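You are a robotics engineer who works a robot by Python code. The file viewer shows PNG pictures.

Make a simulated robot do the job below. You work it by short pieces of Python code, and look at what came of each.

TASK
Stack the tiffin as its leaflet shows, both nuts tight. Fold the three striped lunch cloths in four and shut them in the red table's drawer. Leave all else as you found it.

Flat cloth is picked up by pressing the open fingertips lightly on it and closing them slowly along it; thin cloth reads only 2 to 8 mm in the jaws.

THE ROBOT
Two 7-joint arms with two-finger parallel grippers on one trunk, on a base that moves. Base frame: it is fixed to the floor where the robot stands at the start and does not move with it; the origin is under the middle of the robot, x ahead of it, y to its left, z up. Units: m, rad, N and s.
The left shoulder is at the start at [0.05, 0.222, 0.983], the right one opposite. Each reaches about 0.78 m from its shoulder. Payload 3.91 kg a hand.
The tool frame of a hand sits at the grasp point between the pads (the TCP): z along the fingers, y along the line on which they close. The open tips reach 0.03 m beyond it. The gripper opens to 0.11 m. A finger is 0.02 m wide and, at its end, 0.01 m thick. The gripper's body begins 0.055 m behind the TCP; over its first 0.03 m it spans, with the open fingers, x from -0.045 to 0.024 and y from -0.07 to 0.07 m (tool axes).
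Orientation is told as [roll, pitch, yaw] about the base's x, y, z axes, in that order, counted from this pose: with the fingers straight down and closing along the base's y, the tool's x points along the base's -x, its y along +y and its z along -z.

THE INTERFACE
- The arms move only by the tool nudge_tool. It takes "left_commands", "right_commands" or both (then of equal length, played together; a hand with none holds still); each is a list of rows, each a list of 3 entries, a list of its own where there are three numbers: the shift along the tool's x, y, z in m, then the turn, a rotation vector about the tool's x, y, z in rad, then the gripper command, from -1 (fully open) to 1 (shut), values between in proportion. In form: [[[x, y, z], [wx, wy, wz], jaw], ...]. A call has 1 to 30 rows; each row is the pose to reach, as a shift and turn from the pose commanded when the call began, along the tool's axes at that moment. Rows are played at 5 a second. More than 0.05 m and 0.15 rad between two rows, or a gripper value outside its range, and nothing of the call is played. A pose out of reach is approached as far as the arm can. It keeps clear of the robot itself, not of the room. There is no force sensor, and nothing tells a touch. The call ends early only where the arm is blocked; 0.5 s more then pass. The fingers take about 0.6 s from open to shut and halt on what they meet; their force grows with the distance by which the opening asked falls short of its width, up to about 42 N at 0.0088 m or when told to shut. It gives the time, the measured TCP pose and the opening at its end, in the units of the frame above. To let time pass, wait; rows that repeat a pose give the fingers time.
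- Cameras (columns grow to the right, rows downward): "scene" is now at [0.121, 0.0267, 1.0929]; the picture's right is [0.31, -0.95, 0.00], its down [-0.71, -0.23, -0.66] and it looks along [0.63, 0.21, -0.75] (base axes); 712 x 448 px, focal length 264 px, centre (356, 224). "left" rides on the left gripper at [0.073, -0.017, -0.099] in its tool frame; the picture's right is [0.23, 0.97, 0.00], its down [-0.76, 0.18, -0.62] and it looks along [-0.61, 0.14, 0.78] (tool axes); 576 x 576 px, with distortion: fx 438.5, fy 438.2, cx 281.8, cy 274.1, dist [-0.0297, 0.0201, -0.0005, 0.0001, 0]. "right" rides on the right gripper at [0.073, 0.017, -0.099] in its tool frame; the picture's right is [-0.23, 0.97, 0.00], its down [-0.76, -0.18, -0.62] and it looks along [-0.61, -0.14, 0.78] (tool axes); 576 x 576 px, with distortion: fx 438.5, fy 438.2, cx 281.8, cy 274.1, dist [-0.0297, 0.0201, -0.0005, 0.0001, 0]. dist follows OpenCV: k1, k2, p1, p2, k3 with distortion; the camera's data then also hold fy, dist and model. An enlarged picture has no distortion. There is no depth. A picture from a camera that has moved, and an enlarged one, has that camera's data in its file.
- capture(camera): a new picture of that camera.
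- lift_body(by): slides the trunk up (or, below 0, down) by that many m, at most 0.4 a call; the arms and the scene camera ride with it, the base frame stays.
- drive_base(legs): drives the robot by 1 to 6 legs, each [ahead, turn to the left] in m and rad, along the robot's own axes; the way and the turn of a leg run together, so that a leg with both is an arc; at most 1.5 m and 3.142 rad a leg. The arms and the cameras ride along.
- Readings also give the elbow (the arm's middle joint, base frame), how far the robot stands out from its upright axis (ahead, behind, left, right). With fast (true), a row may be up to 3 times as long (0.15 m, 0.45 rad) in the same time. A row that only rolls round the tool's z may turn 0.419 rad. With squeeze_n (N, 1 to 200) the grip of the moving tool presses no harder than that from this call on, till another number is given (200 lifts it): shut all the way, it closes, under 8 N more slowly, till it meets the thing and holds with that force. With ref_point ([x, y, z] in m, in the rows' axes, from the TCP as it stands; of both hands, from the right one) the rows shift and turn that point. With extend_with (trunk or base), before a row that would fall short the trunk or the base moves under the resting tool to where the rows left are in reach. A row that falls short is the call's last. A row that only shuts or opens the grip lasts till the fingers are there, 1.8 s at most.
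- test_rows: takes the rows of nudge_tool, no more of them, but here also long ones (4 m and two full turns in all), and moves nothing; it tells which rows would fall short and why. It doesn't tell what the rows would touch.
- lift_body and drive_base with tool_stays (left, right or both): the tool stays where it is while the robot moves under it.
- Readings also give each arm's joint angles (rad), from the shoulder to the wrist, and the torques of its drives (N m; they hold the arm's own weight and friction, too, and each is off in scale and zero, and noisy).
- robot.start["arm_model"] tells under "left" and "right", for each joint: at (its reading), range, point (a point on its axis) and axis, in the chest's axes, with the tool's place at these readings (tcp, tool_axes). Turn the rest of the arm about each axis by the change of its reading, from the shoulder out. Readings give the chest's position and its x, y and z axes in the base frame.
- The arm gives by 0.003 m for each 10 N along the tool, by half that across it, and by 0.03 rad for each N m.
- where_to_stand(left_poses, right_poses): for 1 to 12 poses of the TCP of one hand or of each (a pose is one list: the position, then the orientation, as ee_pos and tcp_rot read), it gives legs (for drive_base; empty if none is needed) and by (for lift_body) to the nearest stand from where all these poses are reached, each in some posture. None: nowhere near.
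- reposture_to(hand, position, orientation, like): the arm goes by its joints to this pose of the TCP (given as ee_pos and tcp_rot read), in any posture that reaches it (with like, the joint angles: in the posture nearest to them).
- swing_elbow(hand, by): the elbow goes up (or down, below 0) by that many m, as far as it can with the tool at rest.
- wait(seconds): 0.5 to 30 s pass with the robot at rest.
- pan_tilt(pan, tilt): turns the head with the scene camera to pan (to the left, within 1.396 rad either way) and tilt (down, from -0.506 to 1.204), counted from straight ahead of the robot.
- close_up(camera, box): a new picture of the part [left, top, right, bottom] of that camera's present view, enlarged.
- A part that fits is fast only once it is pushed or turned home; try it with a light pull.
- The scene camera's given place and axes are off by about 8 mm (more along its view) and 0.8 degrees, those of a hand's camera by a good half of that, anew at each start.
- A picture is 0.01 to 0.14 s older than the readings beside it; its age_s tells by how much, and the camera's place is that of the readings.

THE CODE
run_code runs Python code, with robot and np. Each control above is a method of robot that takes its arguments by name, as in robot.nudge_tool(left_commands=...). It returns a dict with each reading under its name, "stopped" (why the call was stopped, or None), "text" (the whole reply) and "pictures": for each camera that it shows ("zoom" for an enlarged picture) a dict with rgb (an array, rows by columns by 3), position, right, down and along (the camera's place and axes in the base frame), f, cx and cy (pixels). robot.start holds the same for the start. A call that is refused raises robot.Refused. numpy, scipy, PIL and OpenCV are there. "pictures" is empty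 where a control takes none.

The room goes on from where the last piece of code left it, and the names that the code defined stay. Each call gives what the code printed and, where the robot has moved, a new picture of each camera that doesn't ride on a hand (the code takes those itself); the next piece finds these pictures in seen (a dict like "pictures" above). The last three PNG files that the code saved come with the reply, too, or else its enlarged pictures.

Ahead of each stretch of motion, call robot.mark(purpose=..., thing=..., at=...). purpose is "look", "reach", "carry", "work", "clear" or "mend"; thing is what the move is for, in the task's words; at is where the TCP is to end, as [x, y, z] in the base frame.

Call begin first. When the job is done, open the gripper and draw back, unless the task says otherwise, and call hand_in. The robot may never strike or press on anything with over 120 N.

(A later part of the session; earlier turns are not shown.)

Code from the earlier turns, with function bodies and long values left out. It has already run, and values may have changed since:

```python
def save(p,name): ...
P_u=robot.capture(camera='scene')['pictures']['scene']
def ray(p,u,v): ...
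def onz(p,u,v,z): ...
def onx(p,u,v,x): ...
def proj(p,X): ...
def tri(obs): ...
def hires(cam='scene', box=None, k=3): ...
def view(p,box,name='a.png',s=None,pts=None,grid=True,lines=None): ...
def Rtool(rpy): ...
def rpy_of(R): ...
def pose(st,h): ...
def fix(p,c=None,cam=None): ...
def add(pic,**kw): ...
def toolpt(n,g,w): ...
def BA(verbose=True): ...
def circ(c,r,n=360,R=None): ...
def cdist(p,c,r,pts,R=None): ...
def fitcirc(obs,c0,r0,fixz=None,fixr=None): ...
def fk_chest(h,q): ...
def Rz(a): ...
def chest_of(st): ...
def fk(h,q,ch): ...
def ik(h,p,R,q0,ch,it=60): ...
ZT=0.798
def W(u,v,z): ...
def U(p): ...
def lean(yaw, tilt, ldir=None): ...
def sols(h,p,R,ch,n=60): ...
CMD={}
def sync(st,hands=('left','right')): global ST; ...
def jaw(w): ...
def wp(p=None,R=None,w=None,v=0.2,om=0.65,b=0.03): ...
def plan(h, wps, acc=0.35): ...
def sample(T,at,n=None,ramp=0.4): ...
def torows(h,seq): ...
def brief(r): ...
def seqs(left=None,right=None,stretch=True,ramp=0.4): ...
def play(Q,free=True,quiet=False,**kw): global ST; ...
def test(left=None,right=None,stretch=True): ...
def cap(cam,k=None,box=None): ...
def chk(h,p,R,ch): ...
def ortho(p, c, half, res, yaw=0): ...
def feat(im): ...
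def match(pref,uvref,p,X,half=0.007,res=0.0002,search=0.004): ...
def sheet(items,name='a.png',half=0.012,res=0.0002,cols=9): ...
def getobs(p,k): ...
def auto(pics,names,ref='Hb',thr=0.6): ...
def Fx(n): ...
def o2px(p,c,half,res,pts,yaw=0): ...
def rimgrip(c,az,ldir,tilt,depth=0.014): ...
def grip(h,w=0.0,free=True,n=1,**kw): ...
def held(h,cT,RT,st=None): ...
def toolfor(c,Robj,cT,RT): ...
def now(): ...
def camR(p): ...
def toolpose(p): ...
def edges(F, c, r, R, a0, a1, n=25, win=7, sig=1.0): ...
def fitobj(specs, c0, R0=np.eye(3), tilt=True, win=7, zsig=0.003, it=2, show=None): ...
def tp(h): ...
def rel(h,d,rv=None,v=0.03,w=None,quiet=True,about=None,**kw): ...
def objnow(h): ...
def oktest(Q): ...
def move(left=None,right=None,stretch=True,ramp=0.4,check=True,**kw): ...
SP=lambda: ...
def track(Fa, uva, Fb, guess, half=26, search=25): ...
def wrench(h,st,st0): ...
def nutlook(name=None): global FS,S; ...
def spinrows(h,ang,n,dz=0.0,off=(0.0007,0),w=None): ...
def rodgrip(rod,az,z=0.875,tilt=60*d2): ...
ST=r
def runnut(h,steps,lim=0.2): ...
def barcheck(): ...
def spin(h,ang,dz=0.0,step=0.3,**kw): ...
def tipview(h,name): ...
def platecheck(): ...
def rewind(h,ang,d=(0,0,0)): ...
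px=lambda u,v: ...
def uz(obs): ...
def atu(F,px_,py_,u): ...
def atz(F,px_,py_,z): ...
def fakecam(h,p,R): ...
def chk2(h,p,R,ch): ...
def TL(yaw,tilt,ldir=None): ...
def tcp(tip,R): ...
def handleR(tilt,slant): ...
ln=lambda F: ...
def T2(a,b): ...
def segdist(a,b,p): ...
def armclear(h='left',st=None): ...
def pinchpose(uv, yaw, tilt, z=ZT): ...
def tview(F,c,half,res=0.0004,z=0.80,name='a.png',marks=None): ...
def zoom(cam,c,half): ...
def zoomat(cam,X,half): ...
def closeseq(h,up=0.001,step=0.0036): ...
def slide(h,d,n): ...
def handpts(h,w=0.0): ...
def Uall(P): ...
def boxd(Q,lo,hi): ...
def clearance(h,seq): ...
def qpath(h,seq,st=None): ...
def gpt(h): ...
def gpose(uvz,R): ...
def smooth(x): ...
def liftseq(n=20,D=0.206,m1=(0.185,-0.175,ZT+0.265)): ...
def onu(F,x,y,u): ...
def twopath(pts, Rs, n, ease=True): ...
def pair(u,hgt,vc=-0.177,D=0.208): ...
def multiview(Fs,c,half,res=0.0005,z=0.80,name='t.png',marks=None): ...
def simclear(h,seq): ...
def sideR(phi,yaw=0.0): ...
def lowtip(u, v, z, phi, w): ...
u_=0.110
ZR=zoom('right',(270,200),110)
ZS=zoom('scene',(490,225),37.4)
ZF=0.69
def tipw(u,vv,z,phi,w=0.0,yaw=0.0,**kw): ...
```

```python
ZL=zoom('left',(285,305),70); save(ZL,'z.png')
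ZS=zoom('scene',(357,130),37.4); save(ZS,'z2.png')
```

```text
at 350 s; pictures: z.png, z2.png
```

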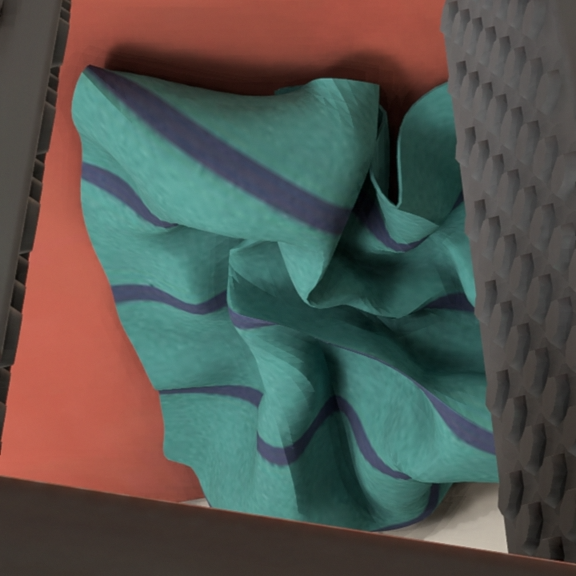

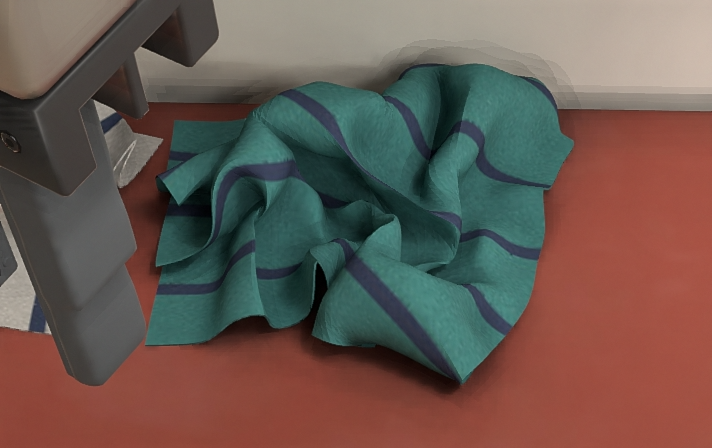

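```python
def armshelf(h,q,c):
    p,R,pts,ax=fk(h,q,c); P=np.array([pts[3]+(pts[5]-pts[3])*t for t in np.linspace(0,1,8)])
    return round(float(boxd(Uall(P),(0.32,-1,1.05),(1,1,2)).min()-0.048),3)
def pin(uv,yaw,tilt,z=ZT):
    # like pinchpose, tilt<0 leans away from the camera side
    R=TL(yaw,tilt); low=np.array([0.0097*np.sign(tilt) if abs(tilt)>0.05 else 0,0,0.0304]); return W(uv[0],uv[1],z)-R@low,R
def survey(h,uv,yaws,tilts,q0):
    c=chest_of(ST)
    for yaw in yaws:
        for tilt in tilts:
            p,R=pin(uv,yaw,np.radians(tilt),ZT+0.003); q0_=np.array(q0,float); q0_[6]=np.clip(q0_[6]+(-(yaw) if h=='right' else yaw)*0,-2.9,2.9)
            q,e,el=ik(h,p,R,q0_,c,it=150); st=dict(ST); st[h+'_joint angles']=q
            cl=clearance(h,[(p,R,0.03)])
            print(h,'yaw %.2f tilt %d e=%.3f'%(yaw,tilt,e),'shelf',cl['shelf'],armshelf(h,q,c),'tif',cl['tiffin'],armclear(h,st),'q',np.round(q,2))
survey('left',(0.324,-0.011),(-0.785,-0.5,-0.25,0,0.3,0.785),(20,30),[1.4,0.2,-1.4,1.2,1.3,-1.2,0.5])
survey('right',(0.324,-0.011),(0,0.3,0.785),(25,35),[1.4,0.2,-1.6,1.0,1.4,-1.0,0.3])
```

```text
left yaw -0.79 tilt 20 e=0.000 shelf 0.006 0.01 tif 0.041 -0.003 q [ 1.29  0.18 -1.43  0.78  1.39 -1.09 -0.21]
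left yaw -0.79 tilt 30 e=0.000 shelf 0.037 0.038 tif 0.028 -0.023 q [ 1.23  0.33 -1.41  1.01  1.34 -0.92 -0.14]
left yaw -0.50 tilt 20 e=0.000 shelf 0.021 0.019 tif 0.042 -0.003 q [ 1.3   0.19 -1.47  0.86  1.27 -1.09  0.19]
left yaw -0.50 tilt 30 e=0.000 shelf 0.057 0.053 tif 0.03 -0.021 q [ 1.25  0.33 -1.48  1.1   1.13 -0.92  0.35]
left yaw -0.25 tilt 20 e=0.000 shelf 0.028 0.024 tif 0.074 0.001 q [ 1.31  0.17 -1.5   0.88  1.18 -1.11  0.51]
left yaw -0.25 tilt 30 e=0.000 shelf 0.063 0.061 tif 0.05 -0.016 q [ 1.27  0.29 -1.53  1.13  0.99 -0.99  0.72]
left yaw 0.00 tilt 20 e=0.000 shelf 0.029 0.025 tif 0.095 0.007 q [ 1.31  0.13 -1.52  0.85  1.12 -1.16  0.8 ]
left yaw 0.00 tilt 30 e=0.000 shelf 0.064 0.063 tif 0.079 -0.006 q [ 1.29  0.23 -1.56  1.1   0.9  -1.09  1.03]
left yaw 0.30 tilt 20 e=0.000 shelf 0.028 0.023 tif 0.097 0.018 q [ 1.32  0.05 -1.53  0.76  1.06 -1.24  1.1 ]
left yaw 0.30 tilt 30 e=0.000 shelf 0.062 0.059 tif 0.09 0.01 q [ 1.3   0.13 -1.58  0.99  0.85 -1.22  1.32]
left yaw 0.79 tilt 20 e=0.000 shelf 0.006 0.01 tif 0.116 0.054 q [ 1.33 -0.17 -1.51  0.38  1.03 -1.33  1.42]
left yaw 0.79 tilt 30 e=0.000 shelf 0.037 0.039 tif 0.114 0.051 q [ 1.3  -0.13 -1.56  0.58  0.85 -1.37  1.62]
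right yaw 0.00 tilt 25 e=0.000 shelf 0.045 0.044 tif 0.071 0.102 q [ 1.33 -0.38 -1.69  0.27  1.22 -1.02  0.79]
right yaw 0.00 tilt 35 e=0.000 shelf 0.084 0.083 tif 0.071 0.082 q [ 1.34 -0.19 -1.77  0.73  0.95 -1.    1.19]
right yaw 0.30 tilt 25 e=0.000 shelf 0.044 0.041 tif 0.093 0.124 q [ 1.34 -0.22 -1.67  0.5   1.28 -0.97  0.54]
right yaw 0.30 tilt 35 e=0.000 shelf 0.081 0.078 tif 0.087 0.116 q [ 1.34 -0.06 -1.75  0.86  1.02 -0.86  0.89]
right yaw 0.79 tilt 25 e=0.000 shelf 0.021 0.024 tif 0.116 0.162 q [ 1.32 -0.19 -1.56  0.43  1.49 -0.94 -0.18]
right yaw 0.79 tilt 35 e=0.000 shelf 0.053 0.054 tif 0.114 0.168 q [ 1.29  0.02 -1.59  0.81  1.36 -0.75  0.04]
at 350 s; pictures: none, as the robot has not moved
```

```python
lift=[tipw(0.11,-0.315,0.87,66,v=0.12,b=0.03),tipw(0.105,-0.17,1.02,44,v=0.18,b=0.06),tipw(0.07,-0.10,1.072,35,v=0.16,b=0.05),tipw(-0.072,0.065,1.068,35,v=0.14)]
pl=W(0.14,0.14,1.11)
Q=seqs(right=lift,left=[wp(W(0.125,0.02,1.08),TL(-0.6,np.radians(15)),0.03,v=0.12,b=0.04),wp(pl,TL(-0.6,np.radians(20)),0.03,v=0.12)],stretch=False,ramp=0.6)
for h in Q: print(h,clearance(h,Q[h]),qpath(h,Q[h]))
t=oktest(Q); print(t)
if 'short' not in t:
    robot.mark(purpose='carry',thing='grey striped lunch cloth',at=Q['right'][-1][0].tolist())
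    r=play(Q)
    R1c=cap('right'); save(R1c,'r.png')
    S1=cap('scene',2,[60,100,416,448]); save(S1,'s.png')
```

```text
left {'shelf': 0.121, 'tiffin': 0.063, 'table': 0.255, 'wall': 0.268, 'front': 0.321} maxe=0.0002 qmin=[ 1.5   0.55 -1.3   1.89  1.47 -1.74  0.35] qmax=[ 1.61  0.95 -1.07  1.91  1.64 -1.68  0.72] end=[ 1.6   0.95 -1.07  1.89  1.64 -1.74  0.35]
right {'shelf': 0.165, 'tiffin': 0.183, 'table': 0.091, 'wall': 0.31, 'front': 0.231} maxe=0.0001 qmin=[ 0.55  0.13 -1.23  1.11  1.58 -1.44 -0.41] qmax=[ 1.69  1.19 -0.89  2.15  2.55 -1.13  2.07] end=[ 1.69  0.13 -1.23  2.12  1.58 -1.26  2.07]
every row is in reach
left rows 24 err mm [2.3 0.1 0.7] mrad [ 6. -0. -3.]
right rows 24 err mm [-0.  -0.7  1.1] mrad [3. 2. 4.]
t=355.1 stopped=None
 left p=[0.5918 0.3046 1.1107] rpy=[ 0.005 -0.346 -0.664] w=0.0302 q=[ 1.61  0.94 -1.08  1.88  1.63 -1.74  0.35] elbow=[0.4  0.55 1.15]
 right p=[0.3724 0.224  1.094 ] rpy=[ 0.614  0.002 -0.055] w=0.0020 q=[ 1.69  0.13 -1.22  2.13  1.58 -1.26  2.06] elbow=[ 0.46 -0.15  1.18]
at 355 s; pictures: scene, r.png, s.png
```

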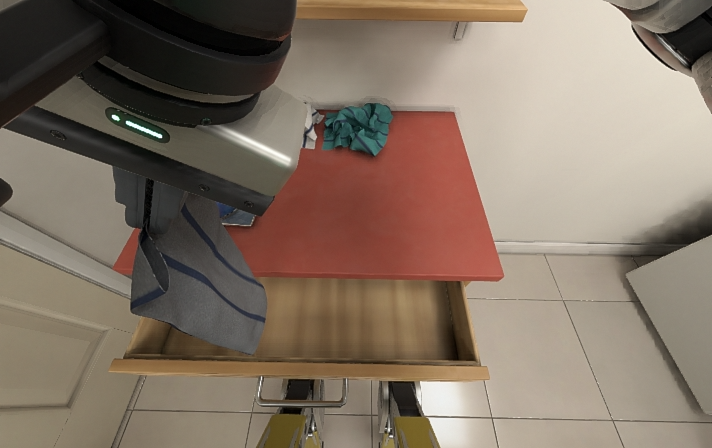

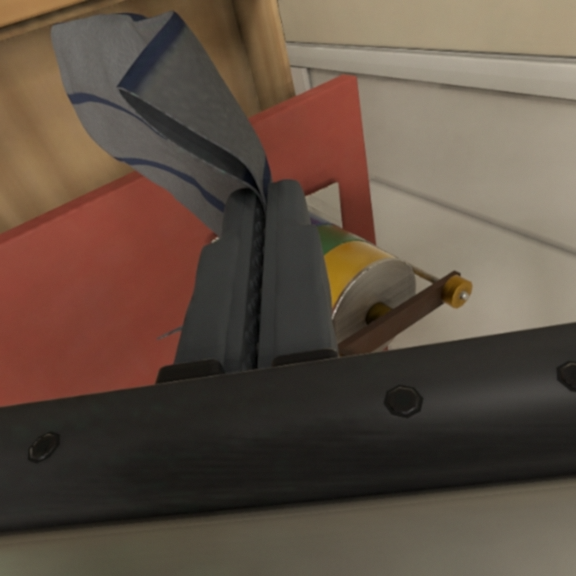

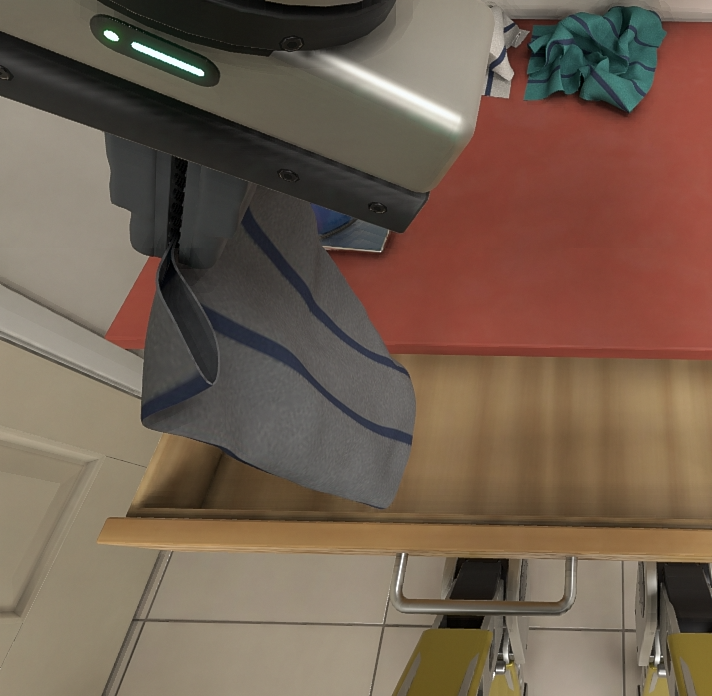

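```python
ZR=zoom('right',(165,125),125); save(ZR,'z.png')
ZS=zoom('scene',(230,305),62); save(ZS,'z2.png')
ZR2=zoom('right',(270,70),70); save(ZR2,'z3.png')
```

```text
at 356 s; pictures: z.png, z2.png, z3.png
```

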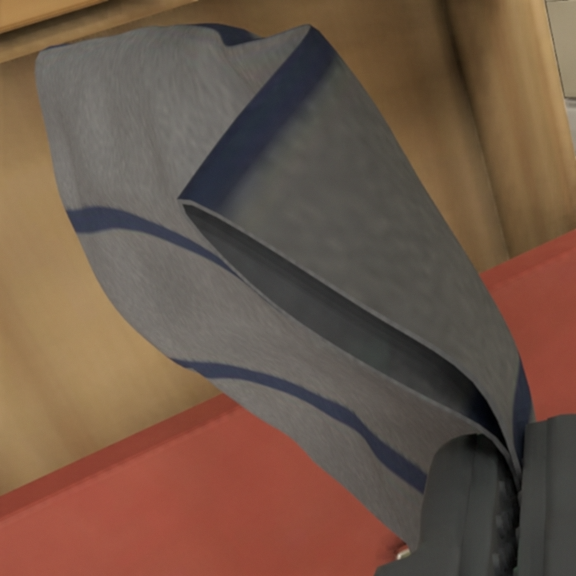

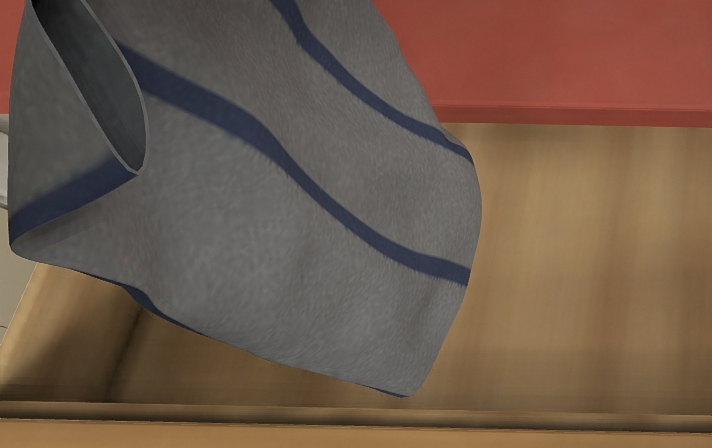

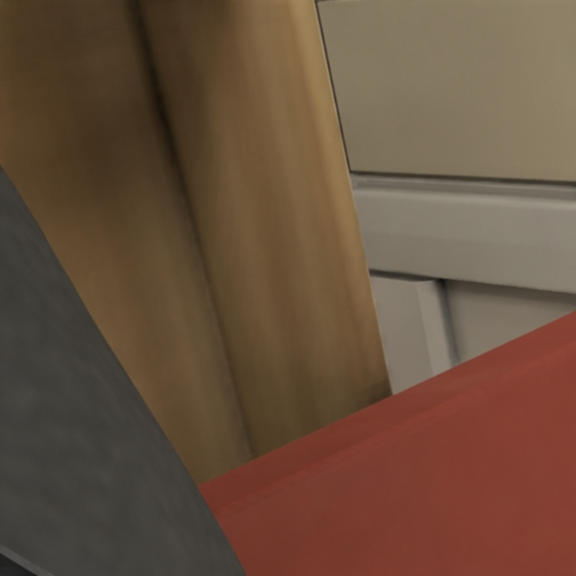

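```python
for name,a_,b_ in (('fold corner',(39,53),(410,395)),('2nd stripe end',(73,221),(469,277)),('1st stripe end',(178,363),(472,160)),('top fold corner',(181,200),(137,173)),('top bend',(312,26),(11,245))):
    X,e=tri([(ZR,*a_),(ZS,*b_)]); print(name,np.round(U(X),4),e)
for z in (0.68,0.69,0.70,0.71):
    print(z,'hand',np.round(atz(ZR2,250,450,z),3),np.round(atz(ZR2,180,180,z),3),'scene',np.round(atz(ZS,139,315,z),3),np.round(atz(ZS,107,397,z),3))
print(np.round(U(ZR2['position']),3))
ZS3=zoom('scene',(455,320),45); save(ZS3,'z2.png')
ZS4=zoom('scene',(150,345),37.4); save(ZS4,'z3.png')
```

```text
fold corner [-0.1291  0.0671  0.8286] [0.0005, 0.0005]
2nd stripe end [-0.086   0.0542  0.8282] [0.0007, 0.0007]
1st stripe end [-0.0341  0.0651  0.8224] [0.0008, 0.0008]
top fold corner [-0.1227  0.0342  1.0639] [0.0003, 0.0003]
top bend [-0.1327  0.0596  1.0526] [0.0007, 0.0007]
0.68 hand [0.029 0.279 0.68 ] [-0.05   0.279  0.68 ] scene [-0.075  0.278  0.68 ] [-0.115  0.279  0.68 ]
0.69 hand [0.026 0.274 0.69 ] [-0.051  0.273  0.69 ] scene [-0.077  0.272  0.69 ] [-0.116  0.272  0.69 ]
0.7 hand [0.022 0.268 0.7  ] [-0.053  0.268  0.7  ] scene [-0.079  0.265  0.7  ] [-0.117  0.265  0.7  ]
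0.71 hand [0.019 0.263 0.71 ] [-0.055  0.262  0.71 ] scene [-0.08   0.258  0.71 ] [-0.118  0.259  0.71 ]
[-0.144  0.007  1.185]
at 356 s; pictures: z2.png, z3.png
```

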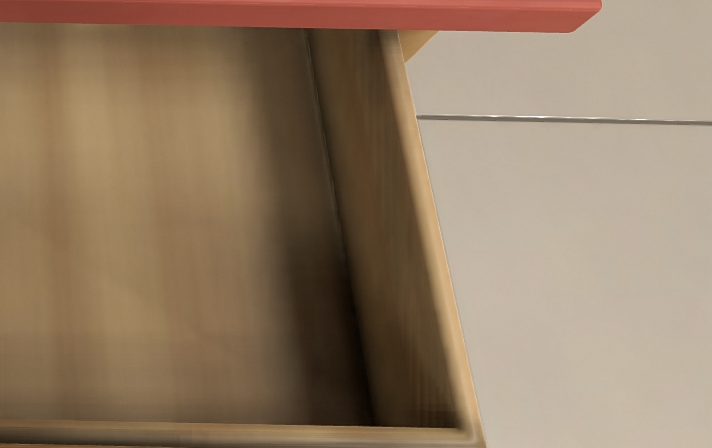

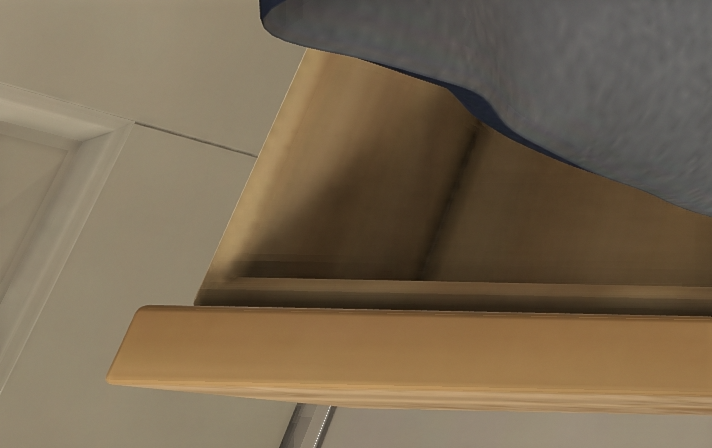

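```python
for z in (0.68,0.69,0.70):
    print(z,'right floor line',np.round(atz(ZS3,320,120,z),4),np.round(atz(ZS3,345,265,z),4),'left',np.round(atz(ZS4,470,140,z),4),np.round(atz(ZS4,420,272,z),4))
for z in (0.745,0.755,0.765,0.772):
    print(z,'inner wall top edge',np.round(atz(ZS3,200,424,z),4),np.round(atz(ZS4,400,281,z),4),'wall/panel joint',np.round(atz(ZS4,400,310,z),4),'side outer top R',np.round(atz(ZS3,436,220,z),4),'L',np.round(atz(ZS4,255,165,z),4),'L hand',np.round(atz(ZR2,362,240,z),4),'in top R',np.round(atz(ZS3,416,220,z),4))
print('table front edge',np.round(atz(ZS,600,108,ZT),4),np.round(atz(ZS,600,126,0.777),4))
# inner wall seen by the hand camera
for z in (0.745,0.755,0.765): print(z,np.round(atz(ZR,10,60,z),4),np.round(atz(ZR,190,10,z),4))
```

```text
0.68 right floor line [-0.0031 -0.2749  0.68  ] [-0.0609 -0.2748  0.68  ] left [-0.0764  0.2795  0.68  ] [-0.1152  0.2794  0.68  ]
0.69 right floor line [-0.0063 -0.2713  0.69  ] [-0.063  -0.2713  0.69  ] left [-0.0782  0.2729  0.69  ] [-0.1163  0.2727  0.69  ]
0.7 right floor line [-0.0094 -0.2678  0.7   ] [-0.0651 -0.2678  0.7   ] left [-0.08    0.2662  0.7   ] [-0.1174  0.2661  0.7   ]
0.745 inner wall top edge [-0.125  -0.1952  0.745 ] [-0.1246  0.2408  0.745 ] wall/panel joint [-0.1317  0.2378  0.745 ] side outer top R [-0.0587 -0.2871  0.745 ] L [-0.0959  0.2944  0.745 ] L hand [-0.032   0.2931  0.745 ] in top R [-0.0588 -0.2799  0.745 ]
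0.755 inner wall top edge [-0.126  -0.1929  0.755 ] [-0.1257  0.2341  0.755 ] wall/panel joint [-0.1326  0.2311  0.755 ] side outer top R [-0.0611 -0.2828  0.755 ] L [-0.0976  0.2866  0.755 ] L hand [-0.0346  0.2866  0.755 ] in top R [-0.0612 -0.2758  0.755 ]
0.765 inner wall top edge [-0.1271 -0.1906  0.765 ] [-0.1267  0.2273  0.765 ] wall/panel joint [-0.1335  0.2244  0.765 ] side outer top R [-0.0635 -0.2786  0.765 ] L [-0.0992  0.2787  0.765 ] L hand [-0.0371  0.2801  0.765 ] in top R [-0.0636 -0.2717  0.765 ]
0.772 inner wall top edge [-0.1278 -0.1889  0.772 ] [-0.1275  0.2226  0.772 ] wall/panel joint [-0.1341  0.2198  0.772 ] side outer top R [-0.0652 -0.2756  0.772 ] L [-0.1004  0.2732  0.772 ] L hand [-0.0389  0.2755  0.772 ] in top R [-0.0653 -0.2689  0.772 ]
table front edge [0.0003 0.0186 0.798 ] [-0.0005  0.0222  0.777 ]
0.745 [-0.1267  0.0714  0.745 ] [-0.1248  0.1387  0.745 ]
0.755 [-0.1271  0.0699  0.755 ] [-0.1252  0.1357  0.755 ]
0.765 [-0.1275  0.0685  0.765 ] [-0.1257  0.1327  0.765 ]
at 356 s; pictures: none, as the robot has not moved
```

```python
ZF=0.697
DRW=dict(fi=-0.127,fo=-0.165,floor=ZF,top=0.768)
def drw(u,vv,h,phi,w=0.0,**kw):
    # fingertips at (u,vv), h above the drawer floor; closing along u; the wrist leans away from the robot by phi
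    R=TL(np.pi/2,np.radians(phi),0.0); return wp(W(u,vv,ZF+h)-0.0304*R[:,2],R,w,**kw)
def handdist(Qa,Qb):
    return round(min(np.linalg.norm((pa+handpts('right',wa)@Ra.T)[:,None]-(pb+handpts('left',wb)@Rb.T)[None],axis=2).min() for (pa,Ra,wa),(pb,Rb,wb) in zip(Qa,Qb)),3)
for vs in (0.125,0.10):
    path=[drw(-0.095,vs-0.02,0.36,15,v=0.1,om=0.6),drw(-0.108,vs,0.275,15,v=0.08),drw(-0.104,vs,0.245,15),drw(-0.06,vs,0.197,10),drw(-0.018,vs,0.15,3),drw(-0.015,vs,0.115,0),drw(-0.04,vs,0.085,0),drw(-0.075,vs,0.05,0),drw(-0.097,vs,0.014,0)]
    Q=seqs(right=path)
    print(vs,clearance('right',Q['right']),qpath('right',Q['right']),handdist(Q['right'],[(*CMD['left'],0.03)]*len(Q['right']))); print(oktest(Q))
```

```text
0.125 {'shelf': 0.281, 'tiffin': 0.043, 'table': 0.023, 'wall': 0.411, 'front': 0.019} maxe=0.0136 qmin=[ 0.66 -0.38 -1.57  1.3   0.67 -1.77  0.07] qmax=[ 1.94  0.12 -1.21  2.11  2.19 -1.27  2.02] end=[ 0.66 -0.38 -1.57  1.3   0.67 -1.64  0.07] 0.021
right hand would fall short: row 21, 26, 27, 28, 29 (row 21: joint 2 at its end (1 is at the shoulder); short by 0.041 m and 0.017 rad; no clear posture reaches the last pose from here; it does with the base -0.1 m ahead and 0.0 to the left and the trunk moved by -0.15; it does with the tool turned by [0.192, 0.175, 0.0] rad about the base axes; with extend_with the robot looks for a place from which the rows are in reach)
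0.1 {'shelf': 0.281, 'tiffin': 0.043, 'table': 0.023, 'wall': 0.411, 'front': 0.019} maxe=0.0001 qmin=[ 1.07 -0.38 -1.92  1.4   1.13 -1.78  0.17] qmax=[ 1.69  0.13 -1.2   2.11  1.94 -1.27  2.02] end=[ 1.07 -0.38 -1.92  1.4   1.13 -1.36  0.34] 0.042
every row is in reach
at 356 s; pictures: scene
```

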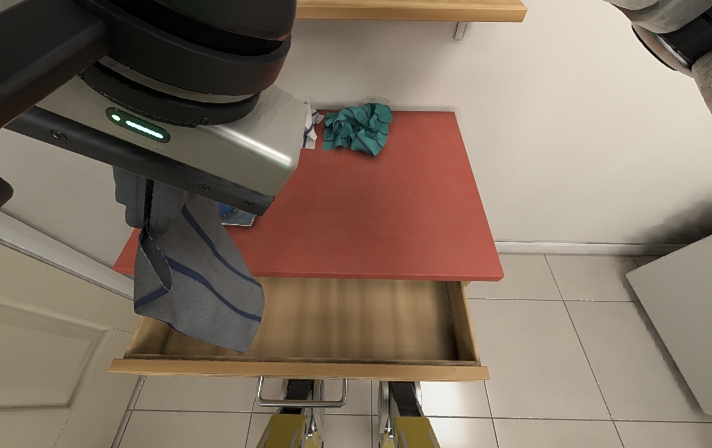

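```python
vs=0.09
Q=seqs(right=[drw(-0.10,vs-0.005,0.328,15,v=0.1,om=0.65,b=0.02),drw(-0.107,vs,0.275,15,v=0.07)],ramp=0.6)
print(clearance('right',Q['right']),handdist(Q['right'],[(*CMD['left'],0.03)]*len(Q['right'])))
t=oktest(Q); print(t)
if 'short' not in t:
    robot.mark(purpose='carry',thing='grey striped lunch cloth',at=Q['right'][-1][0].tolist())
    r=play(Q)
    R1c=cap('right'); save(R1c,'r.png')
    S1=cap('scene',2,[60,200,416,424]); save(S1,'s.png')
```

```text
{'shelf': 0.297, 'tiffin': 0.134, 'table': 0.239, 'wall': 0.444, 'front': 0.203} 0.057
every row is in reach
right rows 20 err mm [ 1.8 -0.9 -0.2] mrad [-0. -2. -4.]
t=360.3 stopped=None
 left p=[0.5918 0.3046 1.1106] rpy=[ 0.005 -0.346 -0.664] w=0.0302 q=[ 1.61  0.94 -1.08  1.88  1.63 -1.74  0.35] elbow=[0.4  0.55 1.15]
 right p=[0.3496 0.2678 1.0012] rpy=[0.26  0.    1.508] w=0.0019 q=[ 1.62 -0.31 -1.44  1.57  1.86 -1.6   0.35] elbow=[ 0.45 -0.01  1.15]
at 360 s; pictures: scene, r.png, s.png
```

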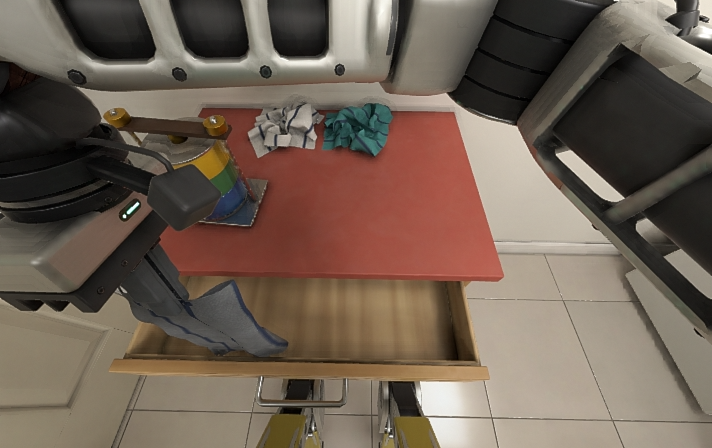

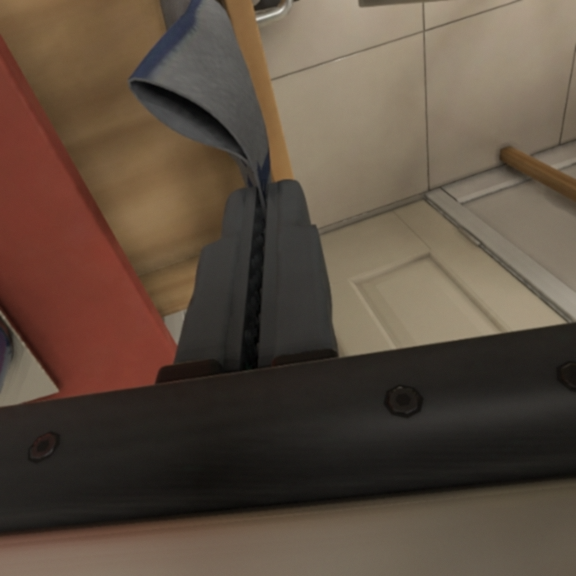

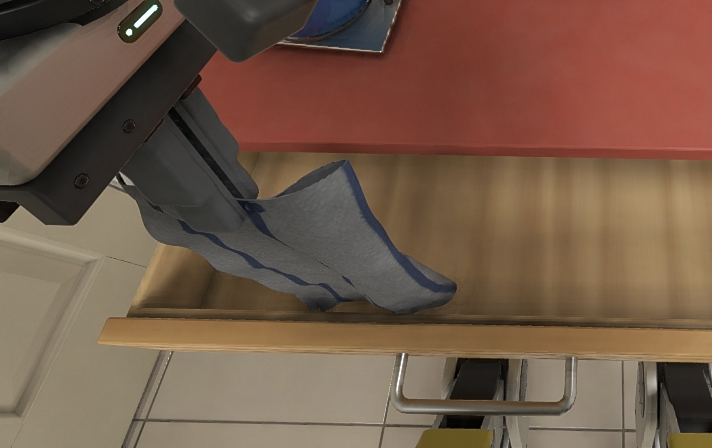

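```python
ZS=zoom('scene',(240,340),37.4); save(ZS,'z2.png')
print(np.round(atz(ZS,640,250,0.725),3))
```

```text
[-0.102  0.035  0.725]
at 360 s; pictures: z2.png
```

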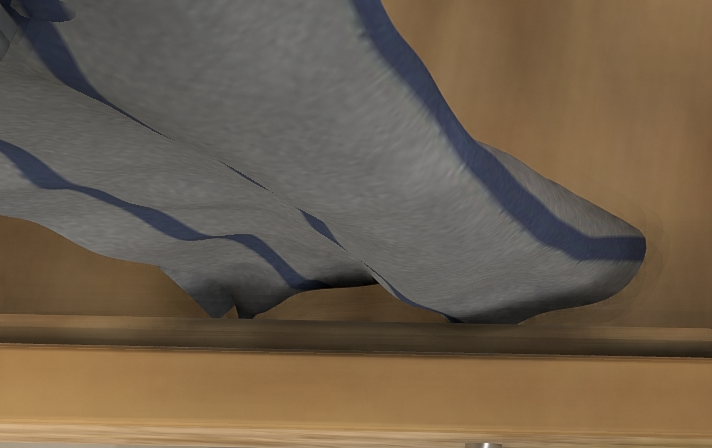

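```python
Q=seqs(right=[drw(-0.10,vs,0.248,15,v=0.07,b=0.01),drw(-0.075,vs,0.225,13,v=0.08),drw(-0.035,vs,0.175,7,v=0.09),drw(-0.017,vs,0.145,3,v=0.08),drw(-0.015,vs,0.117,0,v=0.07)],ramp=0.4)
print(clearance('right',Q['right']))
t=oktest(Q); print(t)
if 'short' not in t:
    robot.mark(purpose='work',thing='grey striped lunch cloth',at=Q['right'][-1][0].tolist())
    r=play(Q)
    R1c=cap('right'); save(R1c,'r.png')
    S1=cap('scene',3,[120,240,357,389]); save(S1,'s.png')
    multiview([fix(S1),fix(R1c)],(-0.055,0.09),(0.085,0.11),0.0004,z=ZF+0.003)
```

```text
{'shelf': 0.277, 'tiffin': 0.042, 'table': 0.101, 'wall': 0.41, 'front': 0.111}
every row is in reach
right rows 14 err mm [-0.6  0.5 -0.1] mrad [ 1. -1.  3.]
t=363.6 stopped=None
 left p=[0.5918 0.3046 1.1106] rpy=[ 0.005 -0.346 -0.664] w=0.0302 q=[ 1.61  0.94 -1.08  1.88  1.63 -1.74  0.35] elbow=[0.4  0.55 1.15]
 right p=[0.4312 0.2642 0.8443] rpy=[-0.001 -0.001  1.515] w=0.0019 q=[ 1.45 -0.31 -1.8   1.44  1.48 -1.36  0.2 ] elbow=[ 0.45 -0.02  1.1 ]
at 364 s; pictures: scene, r.png, s.png, t.png
```

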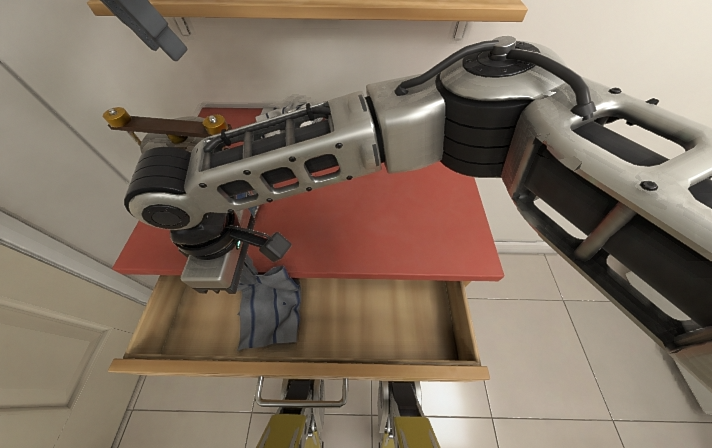

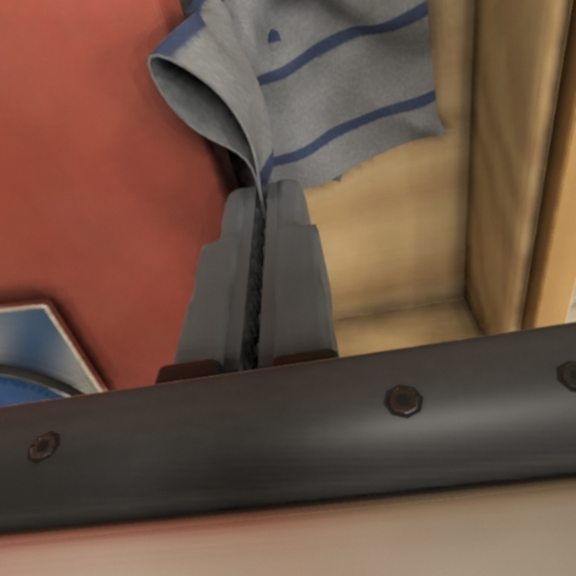

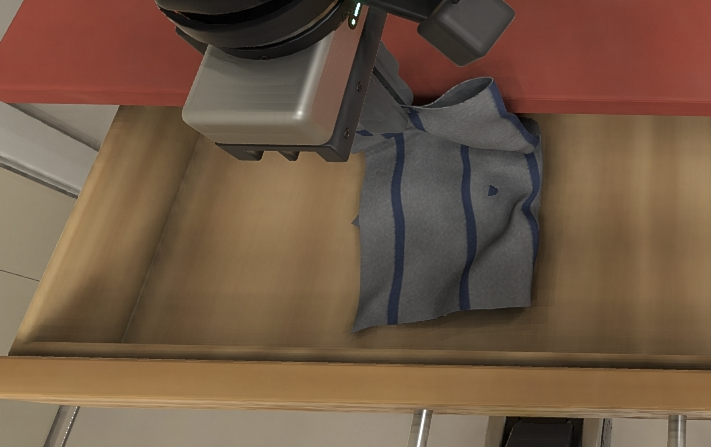

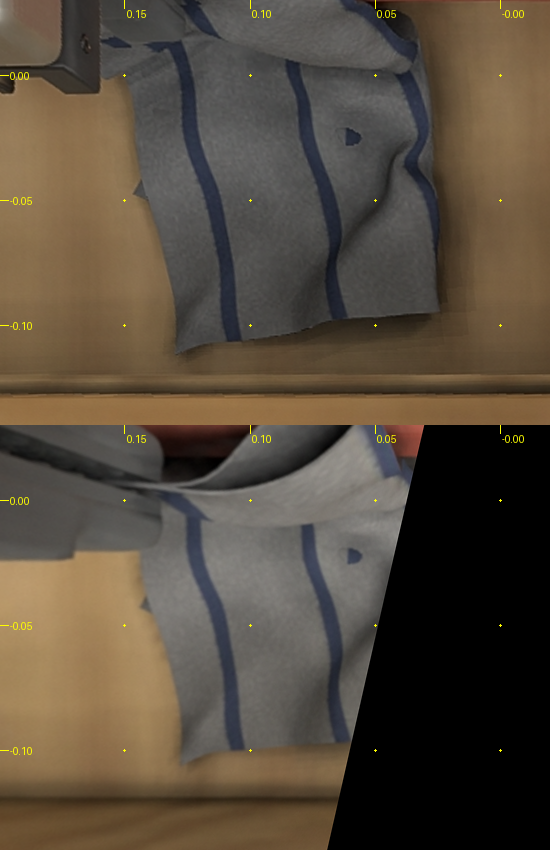

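```python
ZS=zoom('scene',(265,320),37.4); save(ZS,'z2.png')
ZR=zoom('right',(385,135),75); save(ZR,'z.png')
ZR2=zoom('right',(400,60),60); save(ZR2,'z3.png')
```

```text
at 364 s; pictures: z2.png, z.png, z3.png
```

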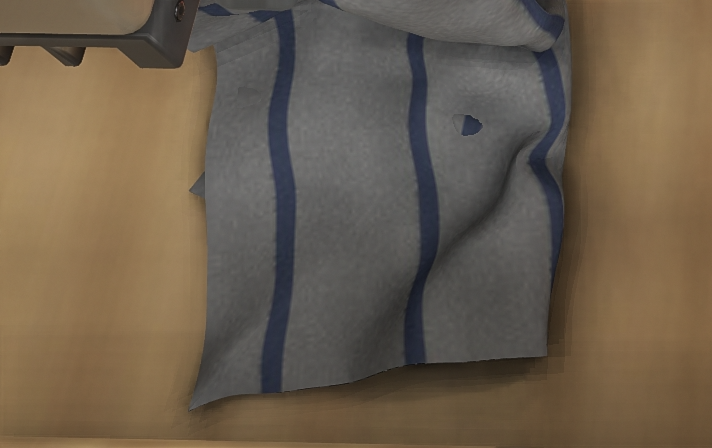

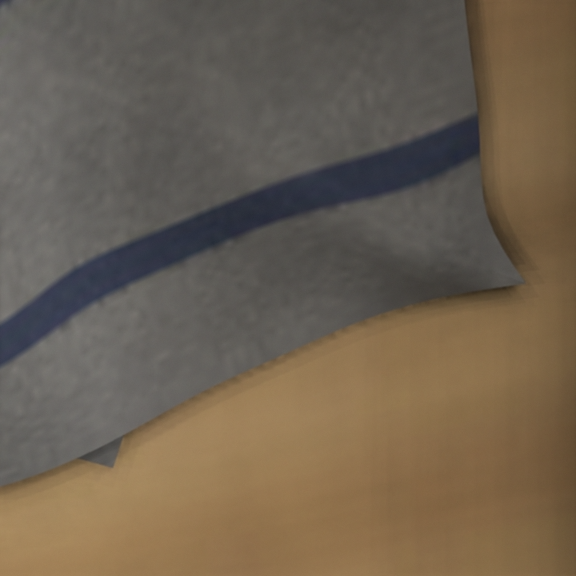

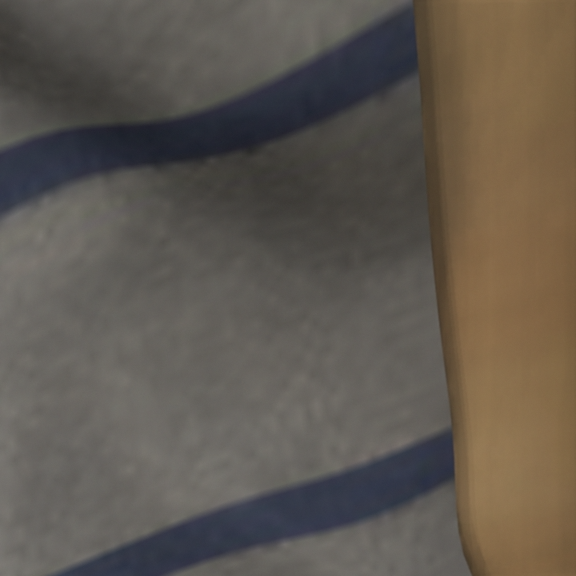

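```python
robot.mark(purpose='mend',thing='grey striped lunch cloth',at=W(-0.065,0.09,ZF+0.32).tolist())
r=move(right=[drw(-0.03,vs,0.16,5,v=0.08),drw(-0.062,vs-0.005,0.21,10,v=0.08)],ramp=0.3)
r=robot.lift_body(by=0.08); ST=r; sync(r); print(brief(r)); print(r['chest position'])
R1c=cap('right'); save(R1c,'r.png')
S1=cap('scene',3,[120,240,357,389]); save(S1,'s.png')
```

```text
right rows 8 err mm [0.4 0.9 0.2] mrad [-4.  5. -1.]
t=365.9 stopped=None
 left p=[0.5918 0.3047 1.1106] rpy=[ 0.005 -0.346 -0.664] w=0.0302 q=[ 1.61  0.94 -1.08  1.88  1.63 -1.74  0.35] elbow=[0.4  0.55 1.15]
 right p=[0.3903 0.2621 0.9371] rpy=[0.179 0.004 1.511] w=0.0019 q=[ 1.54 -0.27 -1.59  1.54  1.72 -1.52  0.24] elbow=[ 0.46 -0.03  1.13]
t=367.8 stopped=the arm was blocked; the commanded pose is now the measured one
 left p=[0.5912 0.3031 1.123 ] rpy=[ 0.005 -0.346 -0.664] w=0.0302 q=[ 1.62  0.93 -1.08  1.87  1.64 -1.74  0.34] elbow=[0.4  0.55 1.16]
 right p=[0.3886 0.262  0.949 ] rpy=[0.177 0.004 1.511] w=0.0019 q=[ 1.56 -0.27 -1.58  1.54  1.73 -1.52  0.24] elbow=[ 0.45 -0.03  1.14]
[0.133, 0.115, 1.143]
at 368 s; pictures: scene, r.png, s.png
```

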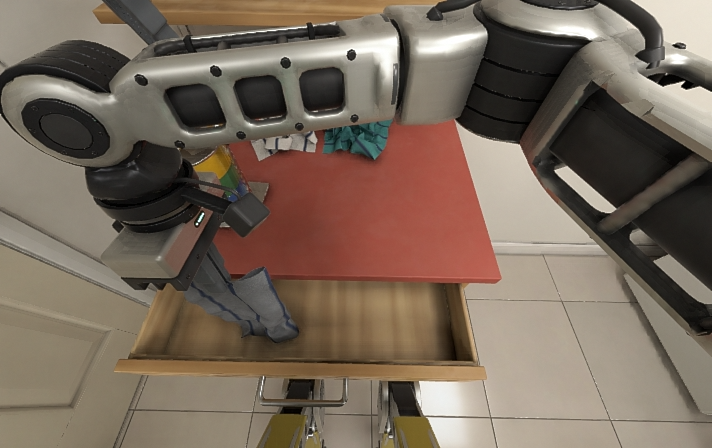

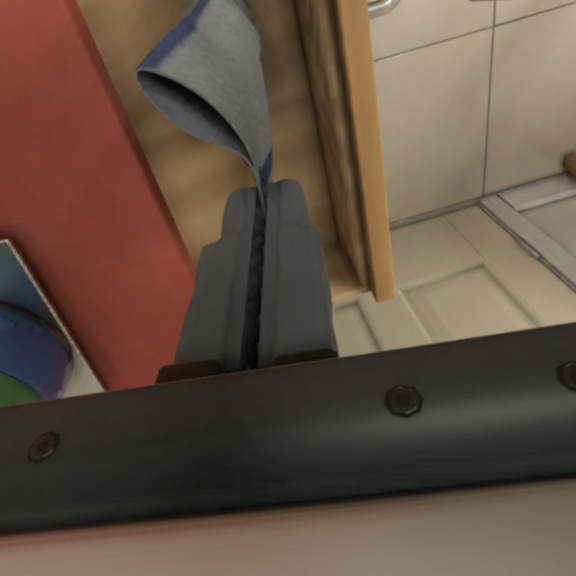

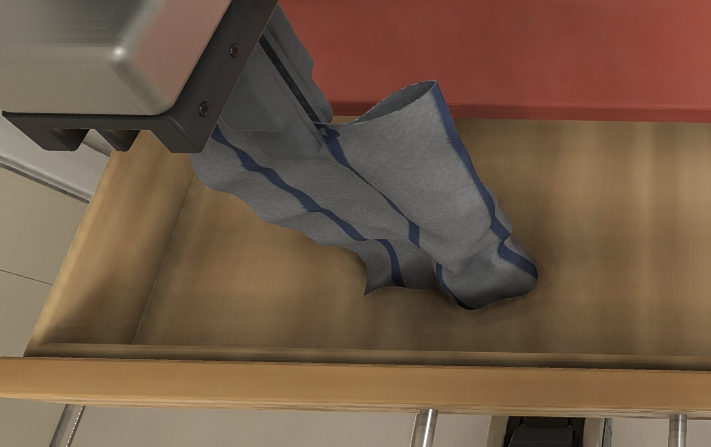

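```python
print(r['text'])
save(robot.start['pictures']['scene'],'s0.png')
S2=cap('scene',2); save(S2,'s.png')
L1=cap('left'); save(L1,'l.png')
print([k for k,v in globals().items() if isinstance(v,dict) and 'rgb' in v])
```

```text
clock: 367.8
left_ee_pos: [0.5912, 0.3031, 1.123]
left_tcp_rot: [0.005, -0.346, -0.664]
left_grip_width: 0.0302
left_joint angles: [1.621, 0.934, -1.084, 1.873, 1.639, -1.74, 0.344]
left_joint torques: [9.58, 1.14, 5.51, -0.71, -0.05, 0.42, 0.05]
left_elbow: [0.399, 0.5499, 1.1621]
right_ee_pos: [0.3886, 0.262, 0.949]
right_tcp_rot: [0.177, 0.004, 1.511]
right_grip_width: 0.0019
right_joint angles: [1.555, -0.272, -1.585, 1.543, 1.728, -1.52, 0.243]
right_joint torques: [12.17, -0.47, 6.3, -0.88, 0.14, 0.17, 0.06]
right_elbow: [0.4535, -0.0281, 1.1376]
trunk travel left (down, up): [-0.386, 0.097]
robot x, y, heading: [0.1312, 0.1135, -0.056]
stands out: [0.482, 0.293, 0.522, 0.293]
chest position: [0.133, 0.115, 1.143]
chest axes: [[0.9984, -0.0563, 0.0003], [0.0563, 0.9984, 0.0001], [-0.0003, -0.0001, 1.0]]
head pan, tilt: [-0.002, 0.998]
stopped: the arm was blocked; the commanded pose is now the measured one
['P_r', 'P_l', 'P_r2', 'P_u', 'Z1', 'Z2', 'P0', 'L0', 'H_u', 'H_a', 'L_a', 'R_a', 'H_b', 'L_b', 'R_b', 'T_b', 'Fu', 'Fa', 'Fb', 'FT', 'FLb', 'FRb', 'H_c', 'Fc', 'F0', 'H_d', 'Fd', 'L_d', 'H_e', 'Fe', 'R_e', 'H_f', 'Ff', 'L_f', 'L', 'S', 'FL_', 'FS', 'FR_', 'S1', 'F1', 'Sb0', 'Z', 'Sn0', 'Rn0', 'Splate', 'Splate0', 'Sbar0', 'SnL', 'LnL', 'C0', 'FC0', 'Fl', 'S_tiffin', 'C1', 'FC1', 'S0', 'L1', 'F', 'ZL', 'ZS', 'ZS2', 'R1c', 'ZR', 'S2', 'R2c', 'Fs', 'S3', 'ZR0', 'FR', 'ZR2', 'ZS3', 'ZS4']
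at 368 s; pictures: s0.png, s.png, l.png
```

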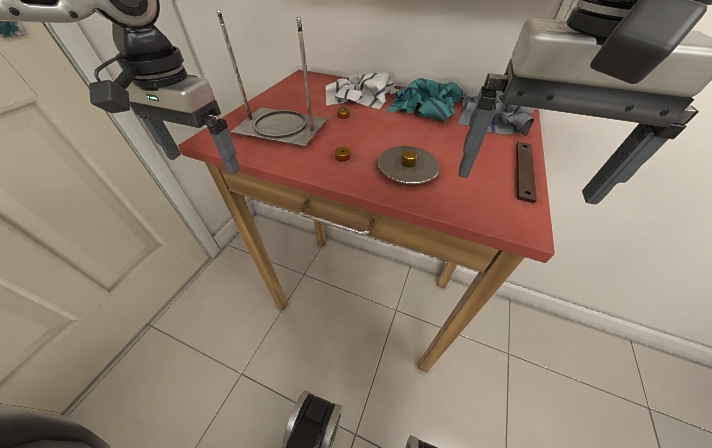

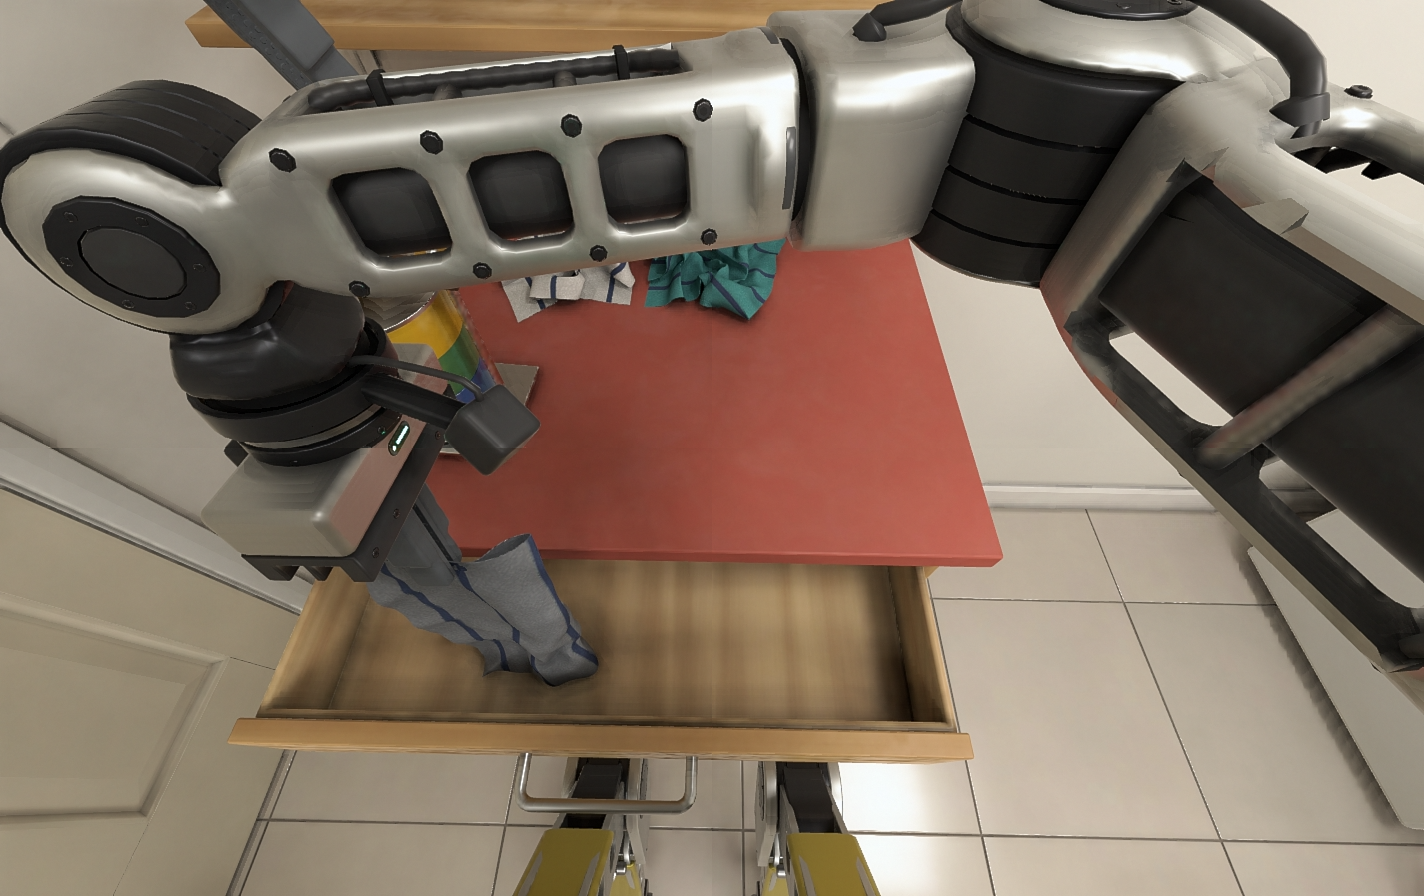

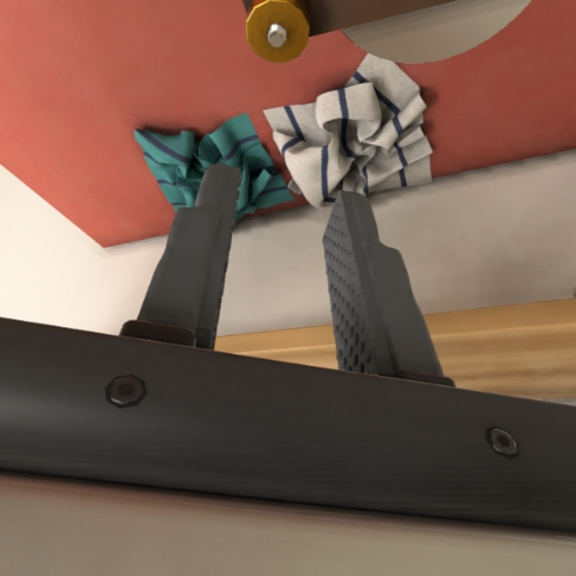

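```python
save(P_u,'s0.png')
Fs=fix(S2)
for xy in ((230,741),(972,757)): print('panel outer top corner',np.round(atz(Fs,*xy,0.768),4))
print('handle',np.round(atz(Fs,610,805,0.7215),4))
ZS=zoom('scene',(340,405),43); save(ZS,'z2.png')
p,R,pts,ax=fk('left',ST['left_joint angles'],chest_of(ST)); print(np.round(Uall(pts),3))
```

```text
panel outer top corner [-0.1493  0.2878  0.768 ]
panel outer top corner [-0.1498 -0.2852  0.768 ]
handle [-0.1861 -0.0038  0.7215]
[[-0.255  0.082  1.143]
 [-0.255  0.146  1.143]
 [-0.202  0.218  1.146]
 [-0.065  0.376  1.162]
 [-0.006  0.32   1.209]
 [ 0.088  0.175  1.301]
 [ 0.104  0.164  1.25 ]]
at 368 s; pictures: s0.png, z2.png
```

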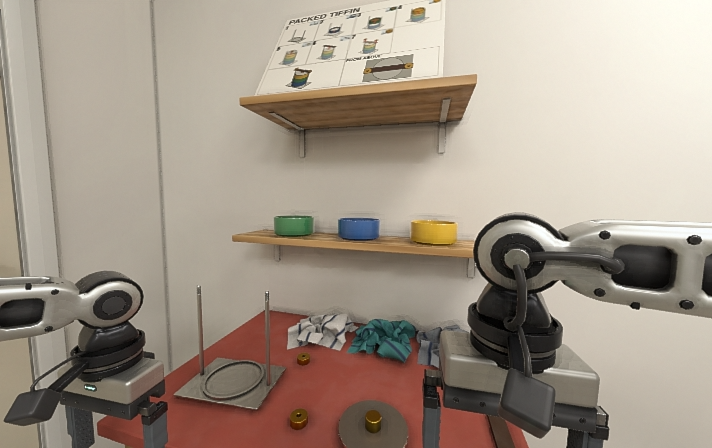

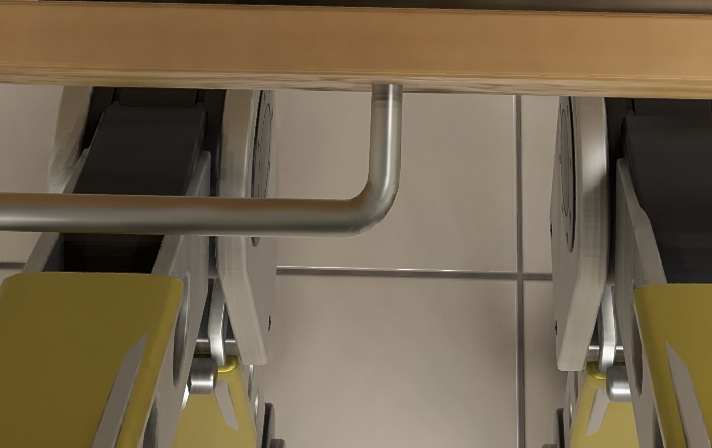

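```python
Pu=fix(dict(P_u,cam='scene'))
a_=onu(Pu,303,130,0.475); b_=onu(Pu,462,121,0.475); print(a_,b_)
z_=(a_[2]+b_[2])/2
print(np.round(atz(Pu,241,105,z_),3),np.round(atz(Pu,476,85,z_),3))
print([k for k in robot.start if k!='pictures'])
print(robot.start['text'][:1500])
```

```text
[0.475  0.2025 1.3796] [ 0.475  -0.2496  1.3797]
[0.247 0.242 1.38 ] [ 0.252 -0.247  1.38 ]
['stopped', 'text', 'clock', 'left_ee_pos', 'left_tcp_rot', 'left_grip_width', 'left_joint angles', 'left_joint torques', 'left_elbow', 'right_ee_pos', 'right_tcp_rot', 'right_grip_width', 'right_joint angles', 'right_joint torques', 'right_elbow', 'trunk travel left (down, up)', 'robot x, y, heading', 'stands out', 'chest position', 'chest axes', 'head pan, tilt', 'arm_model']
clock: 0.0
left_ee_pos: [0.4047, 0.3862, 0.8545]
left_tcp_rot: [0.001, -0.001, 0.001]
left_grip_width: 0.1102
left_joint angles: [-0.572, 2.009, 0.52, 1.801, 1.908, -1.398, 0.433]
left_joint torques: [7.78, 8.81, 5.69, -1.64, 0.05, 0.11, 0.03]
left_elbow: [0.1365, 0.4889, 1.0867]
right_ee_pos: [0.3973, -0.0719, 0.944]
right_tcp_rot: [0.0, 0.0, -0.001]
right_grip_width: 0.1098
right_joint angles: [2.138, 0.463, -1.766, 1.745, -1.063, 1.559, -1.913]
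right_joint torques: [14.6, 0.63, 6.14, -3.62, 0.09, 0.08, 0.03]
right_elbow: [0.2851, -0.3385, 1.1259]
trunk travel left (down, up): [-0.225, 0.257]
robot x, y, heading: [-0.0023, 0.0003, -0.003]
stands out: [0.45, 0.293, 0.558, 0.399]
chest position: [0.0016, 0.0006, 0.983]
chest axes: [[1.0, 0.0, 0.0], [0.0, 1.0, 0.0], [0.0, 0.0, 1.0]]
head pan, tilt: [0.318, 0.846]
at 368 s; pictures: none, as the robot has not moved
```

```python
r=move(right=[drw(-0.063,vs-0.02,0.285,12,v=0.08)],ramp=0.4)
R1c=cap('right'); save(R1c,'r.png')
ZS=zoom('scene',(265,320),37.4); save(ZS,'z2.png')
```

```text
right rows 7 err mm [ 1.5  0.7 -0.2] mrad [ 1. -1. -2.]
t=369.9 stopped=None
 left p=[0.5913 0.3031 1.1229] rpy=[ 0.005 -0.346 -0.664] w=0.0302 q=[ 1.62  0.93 -1.08  1.87  1.64 -1.74  0.34] elbow=[0.4  0.55 1.16]
 right p=[0.3905 0.2469 1.0115] rpy=[ 0.208 -0.001  1.51 ] w=0.0019 q=[ 1.63 -0.22 -1.44  1.58  1.84 -1.63  0.26] elbow=[ 0.46 -0.04  1.16]
at 370 s; pictures: scene, r.png, z2.png
```

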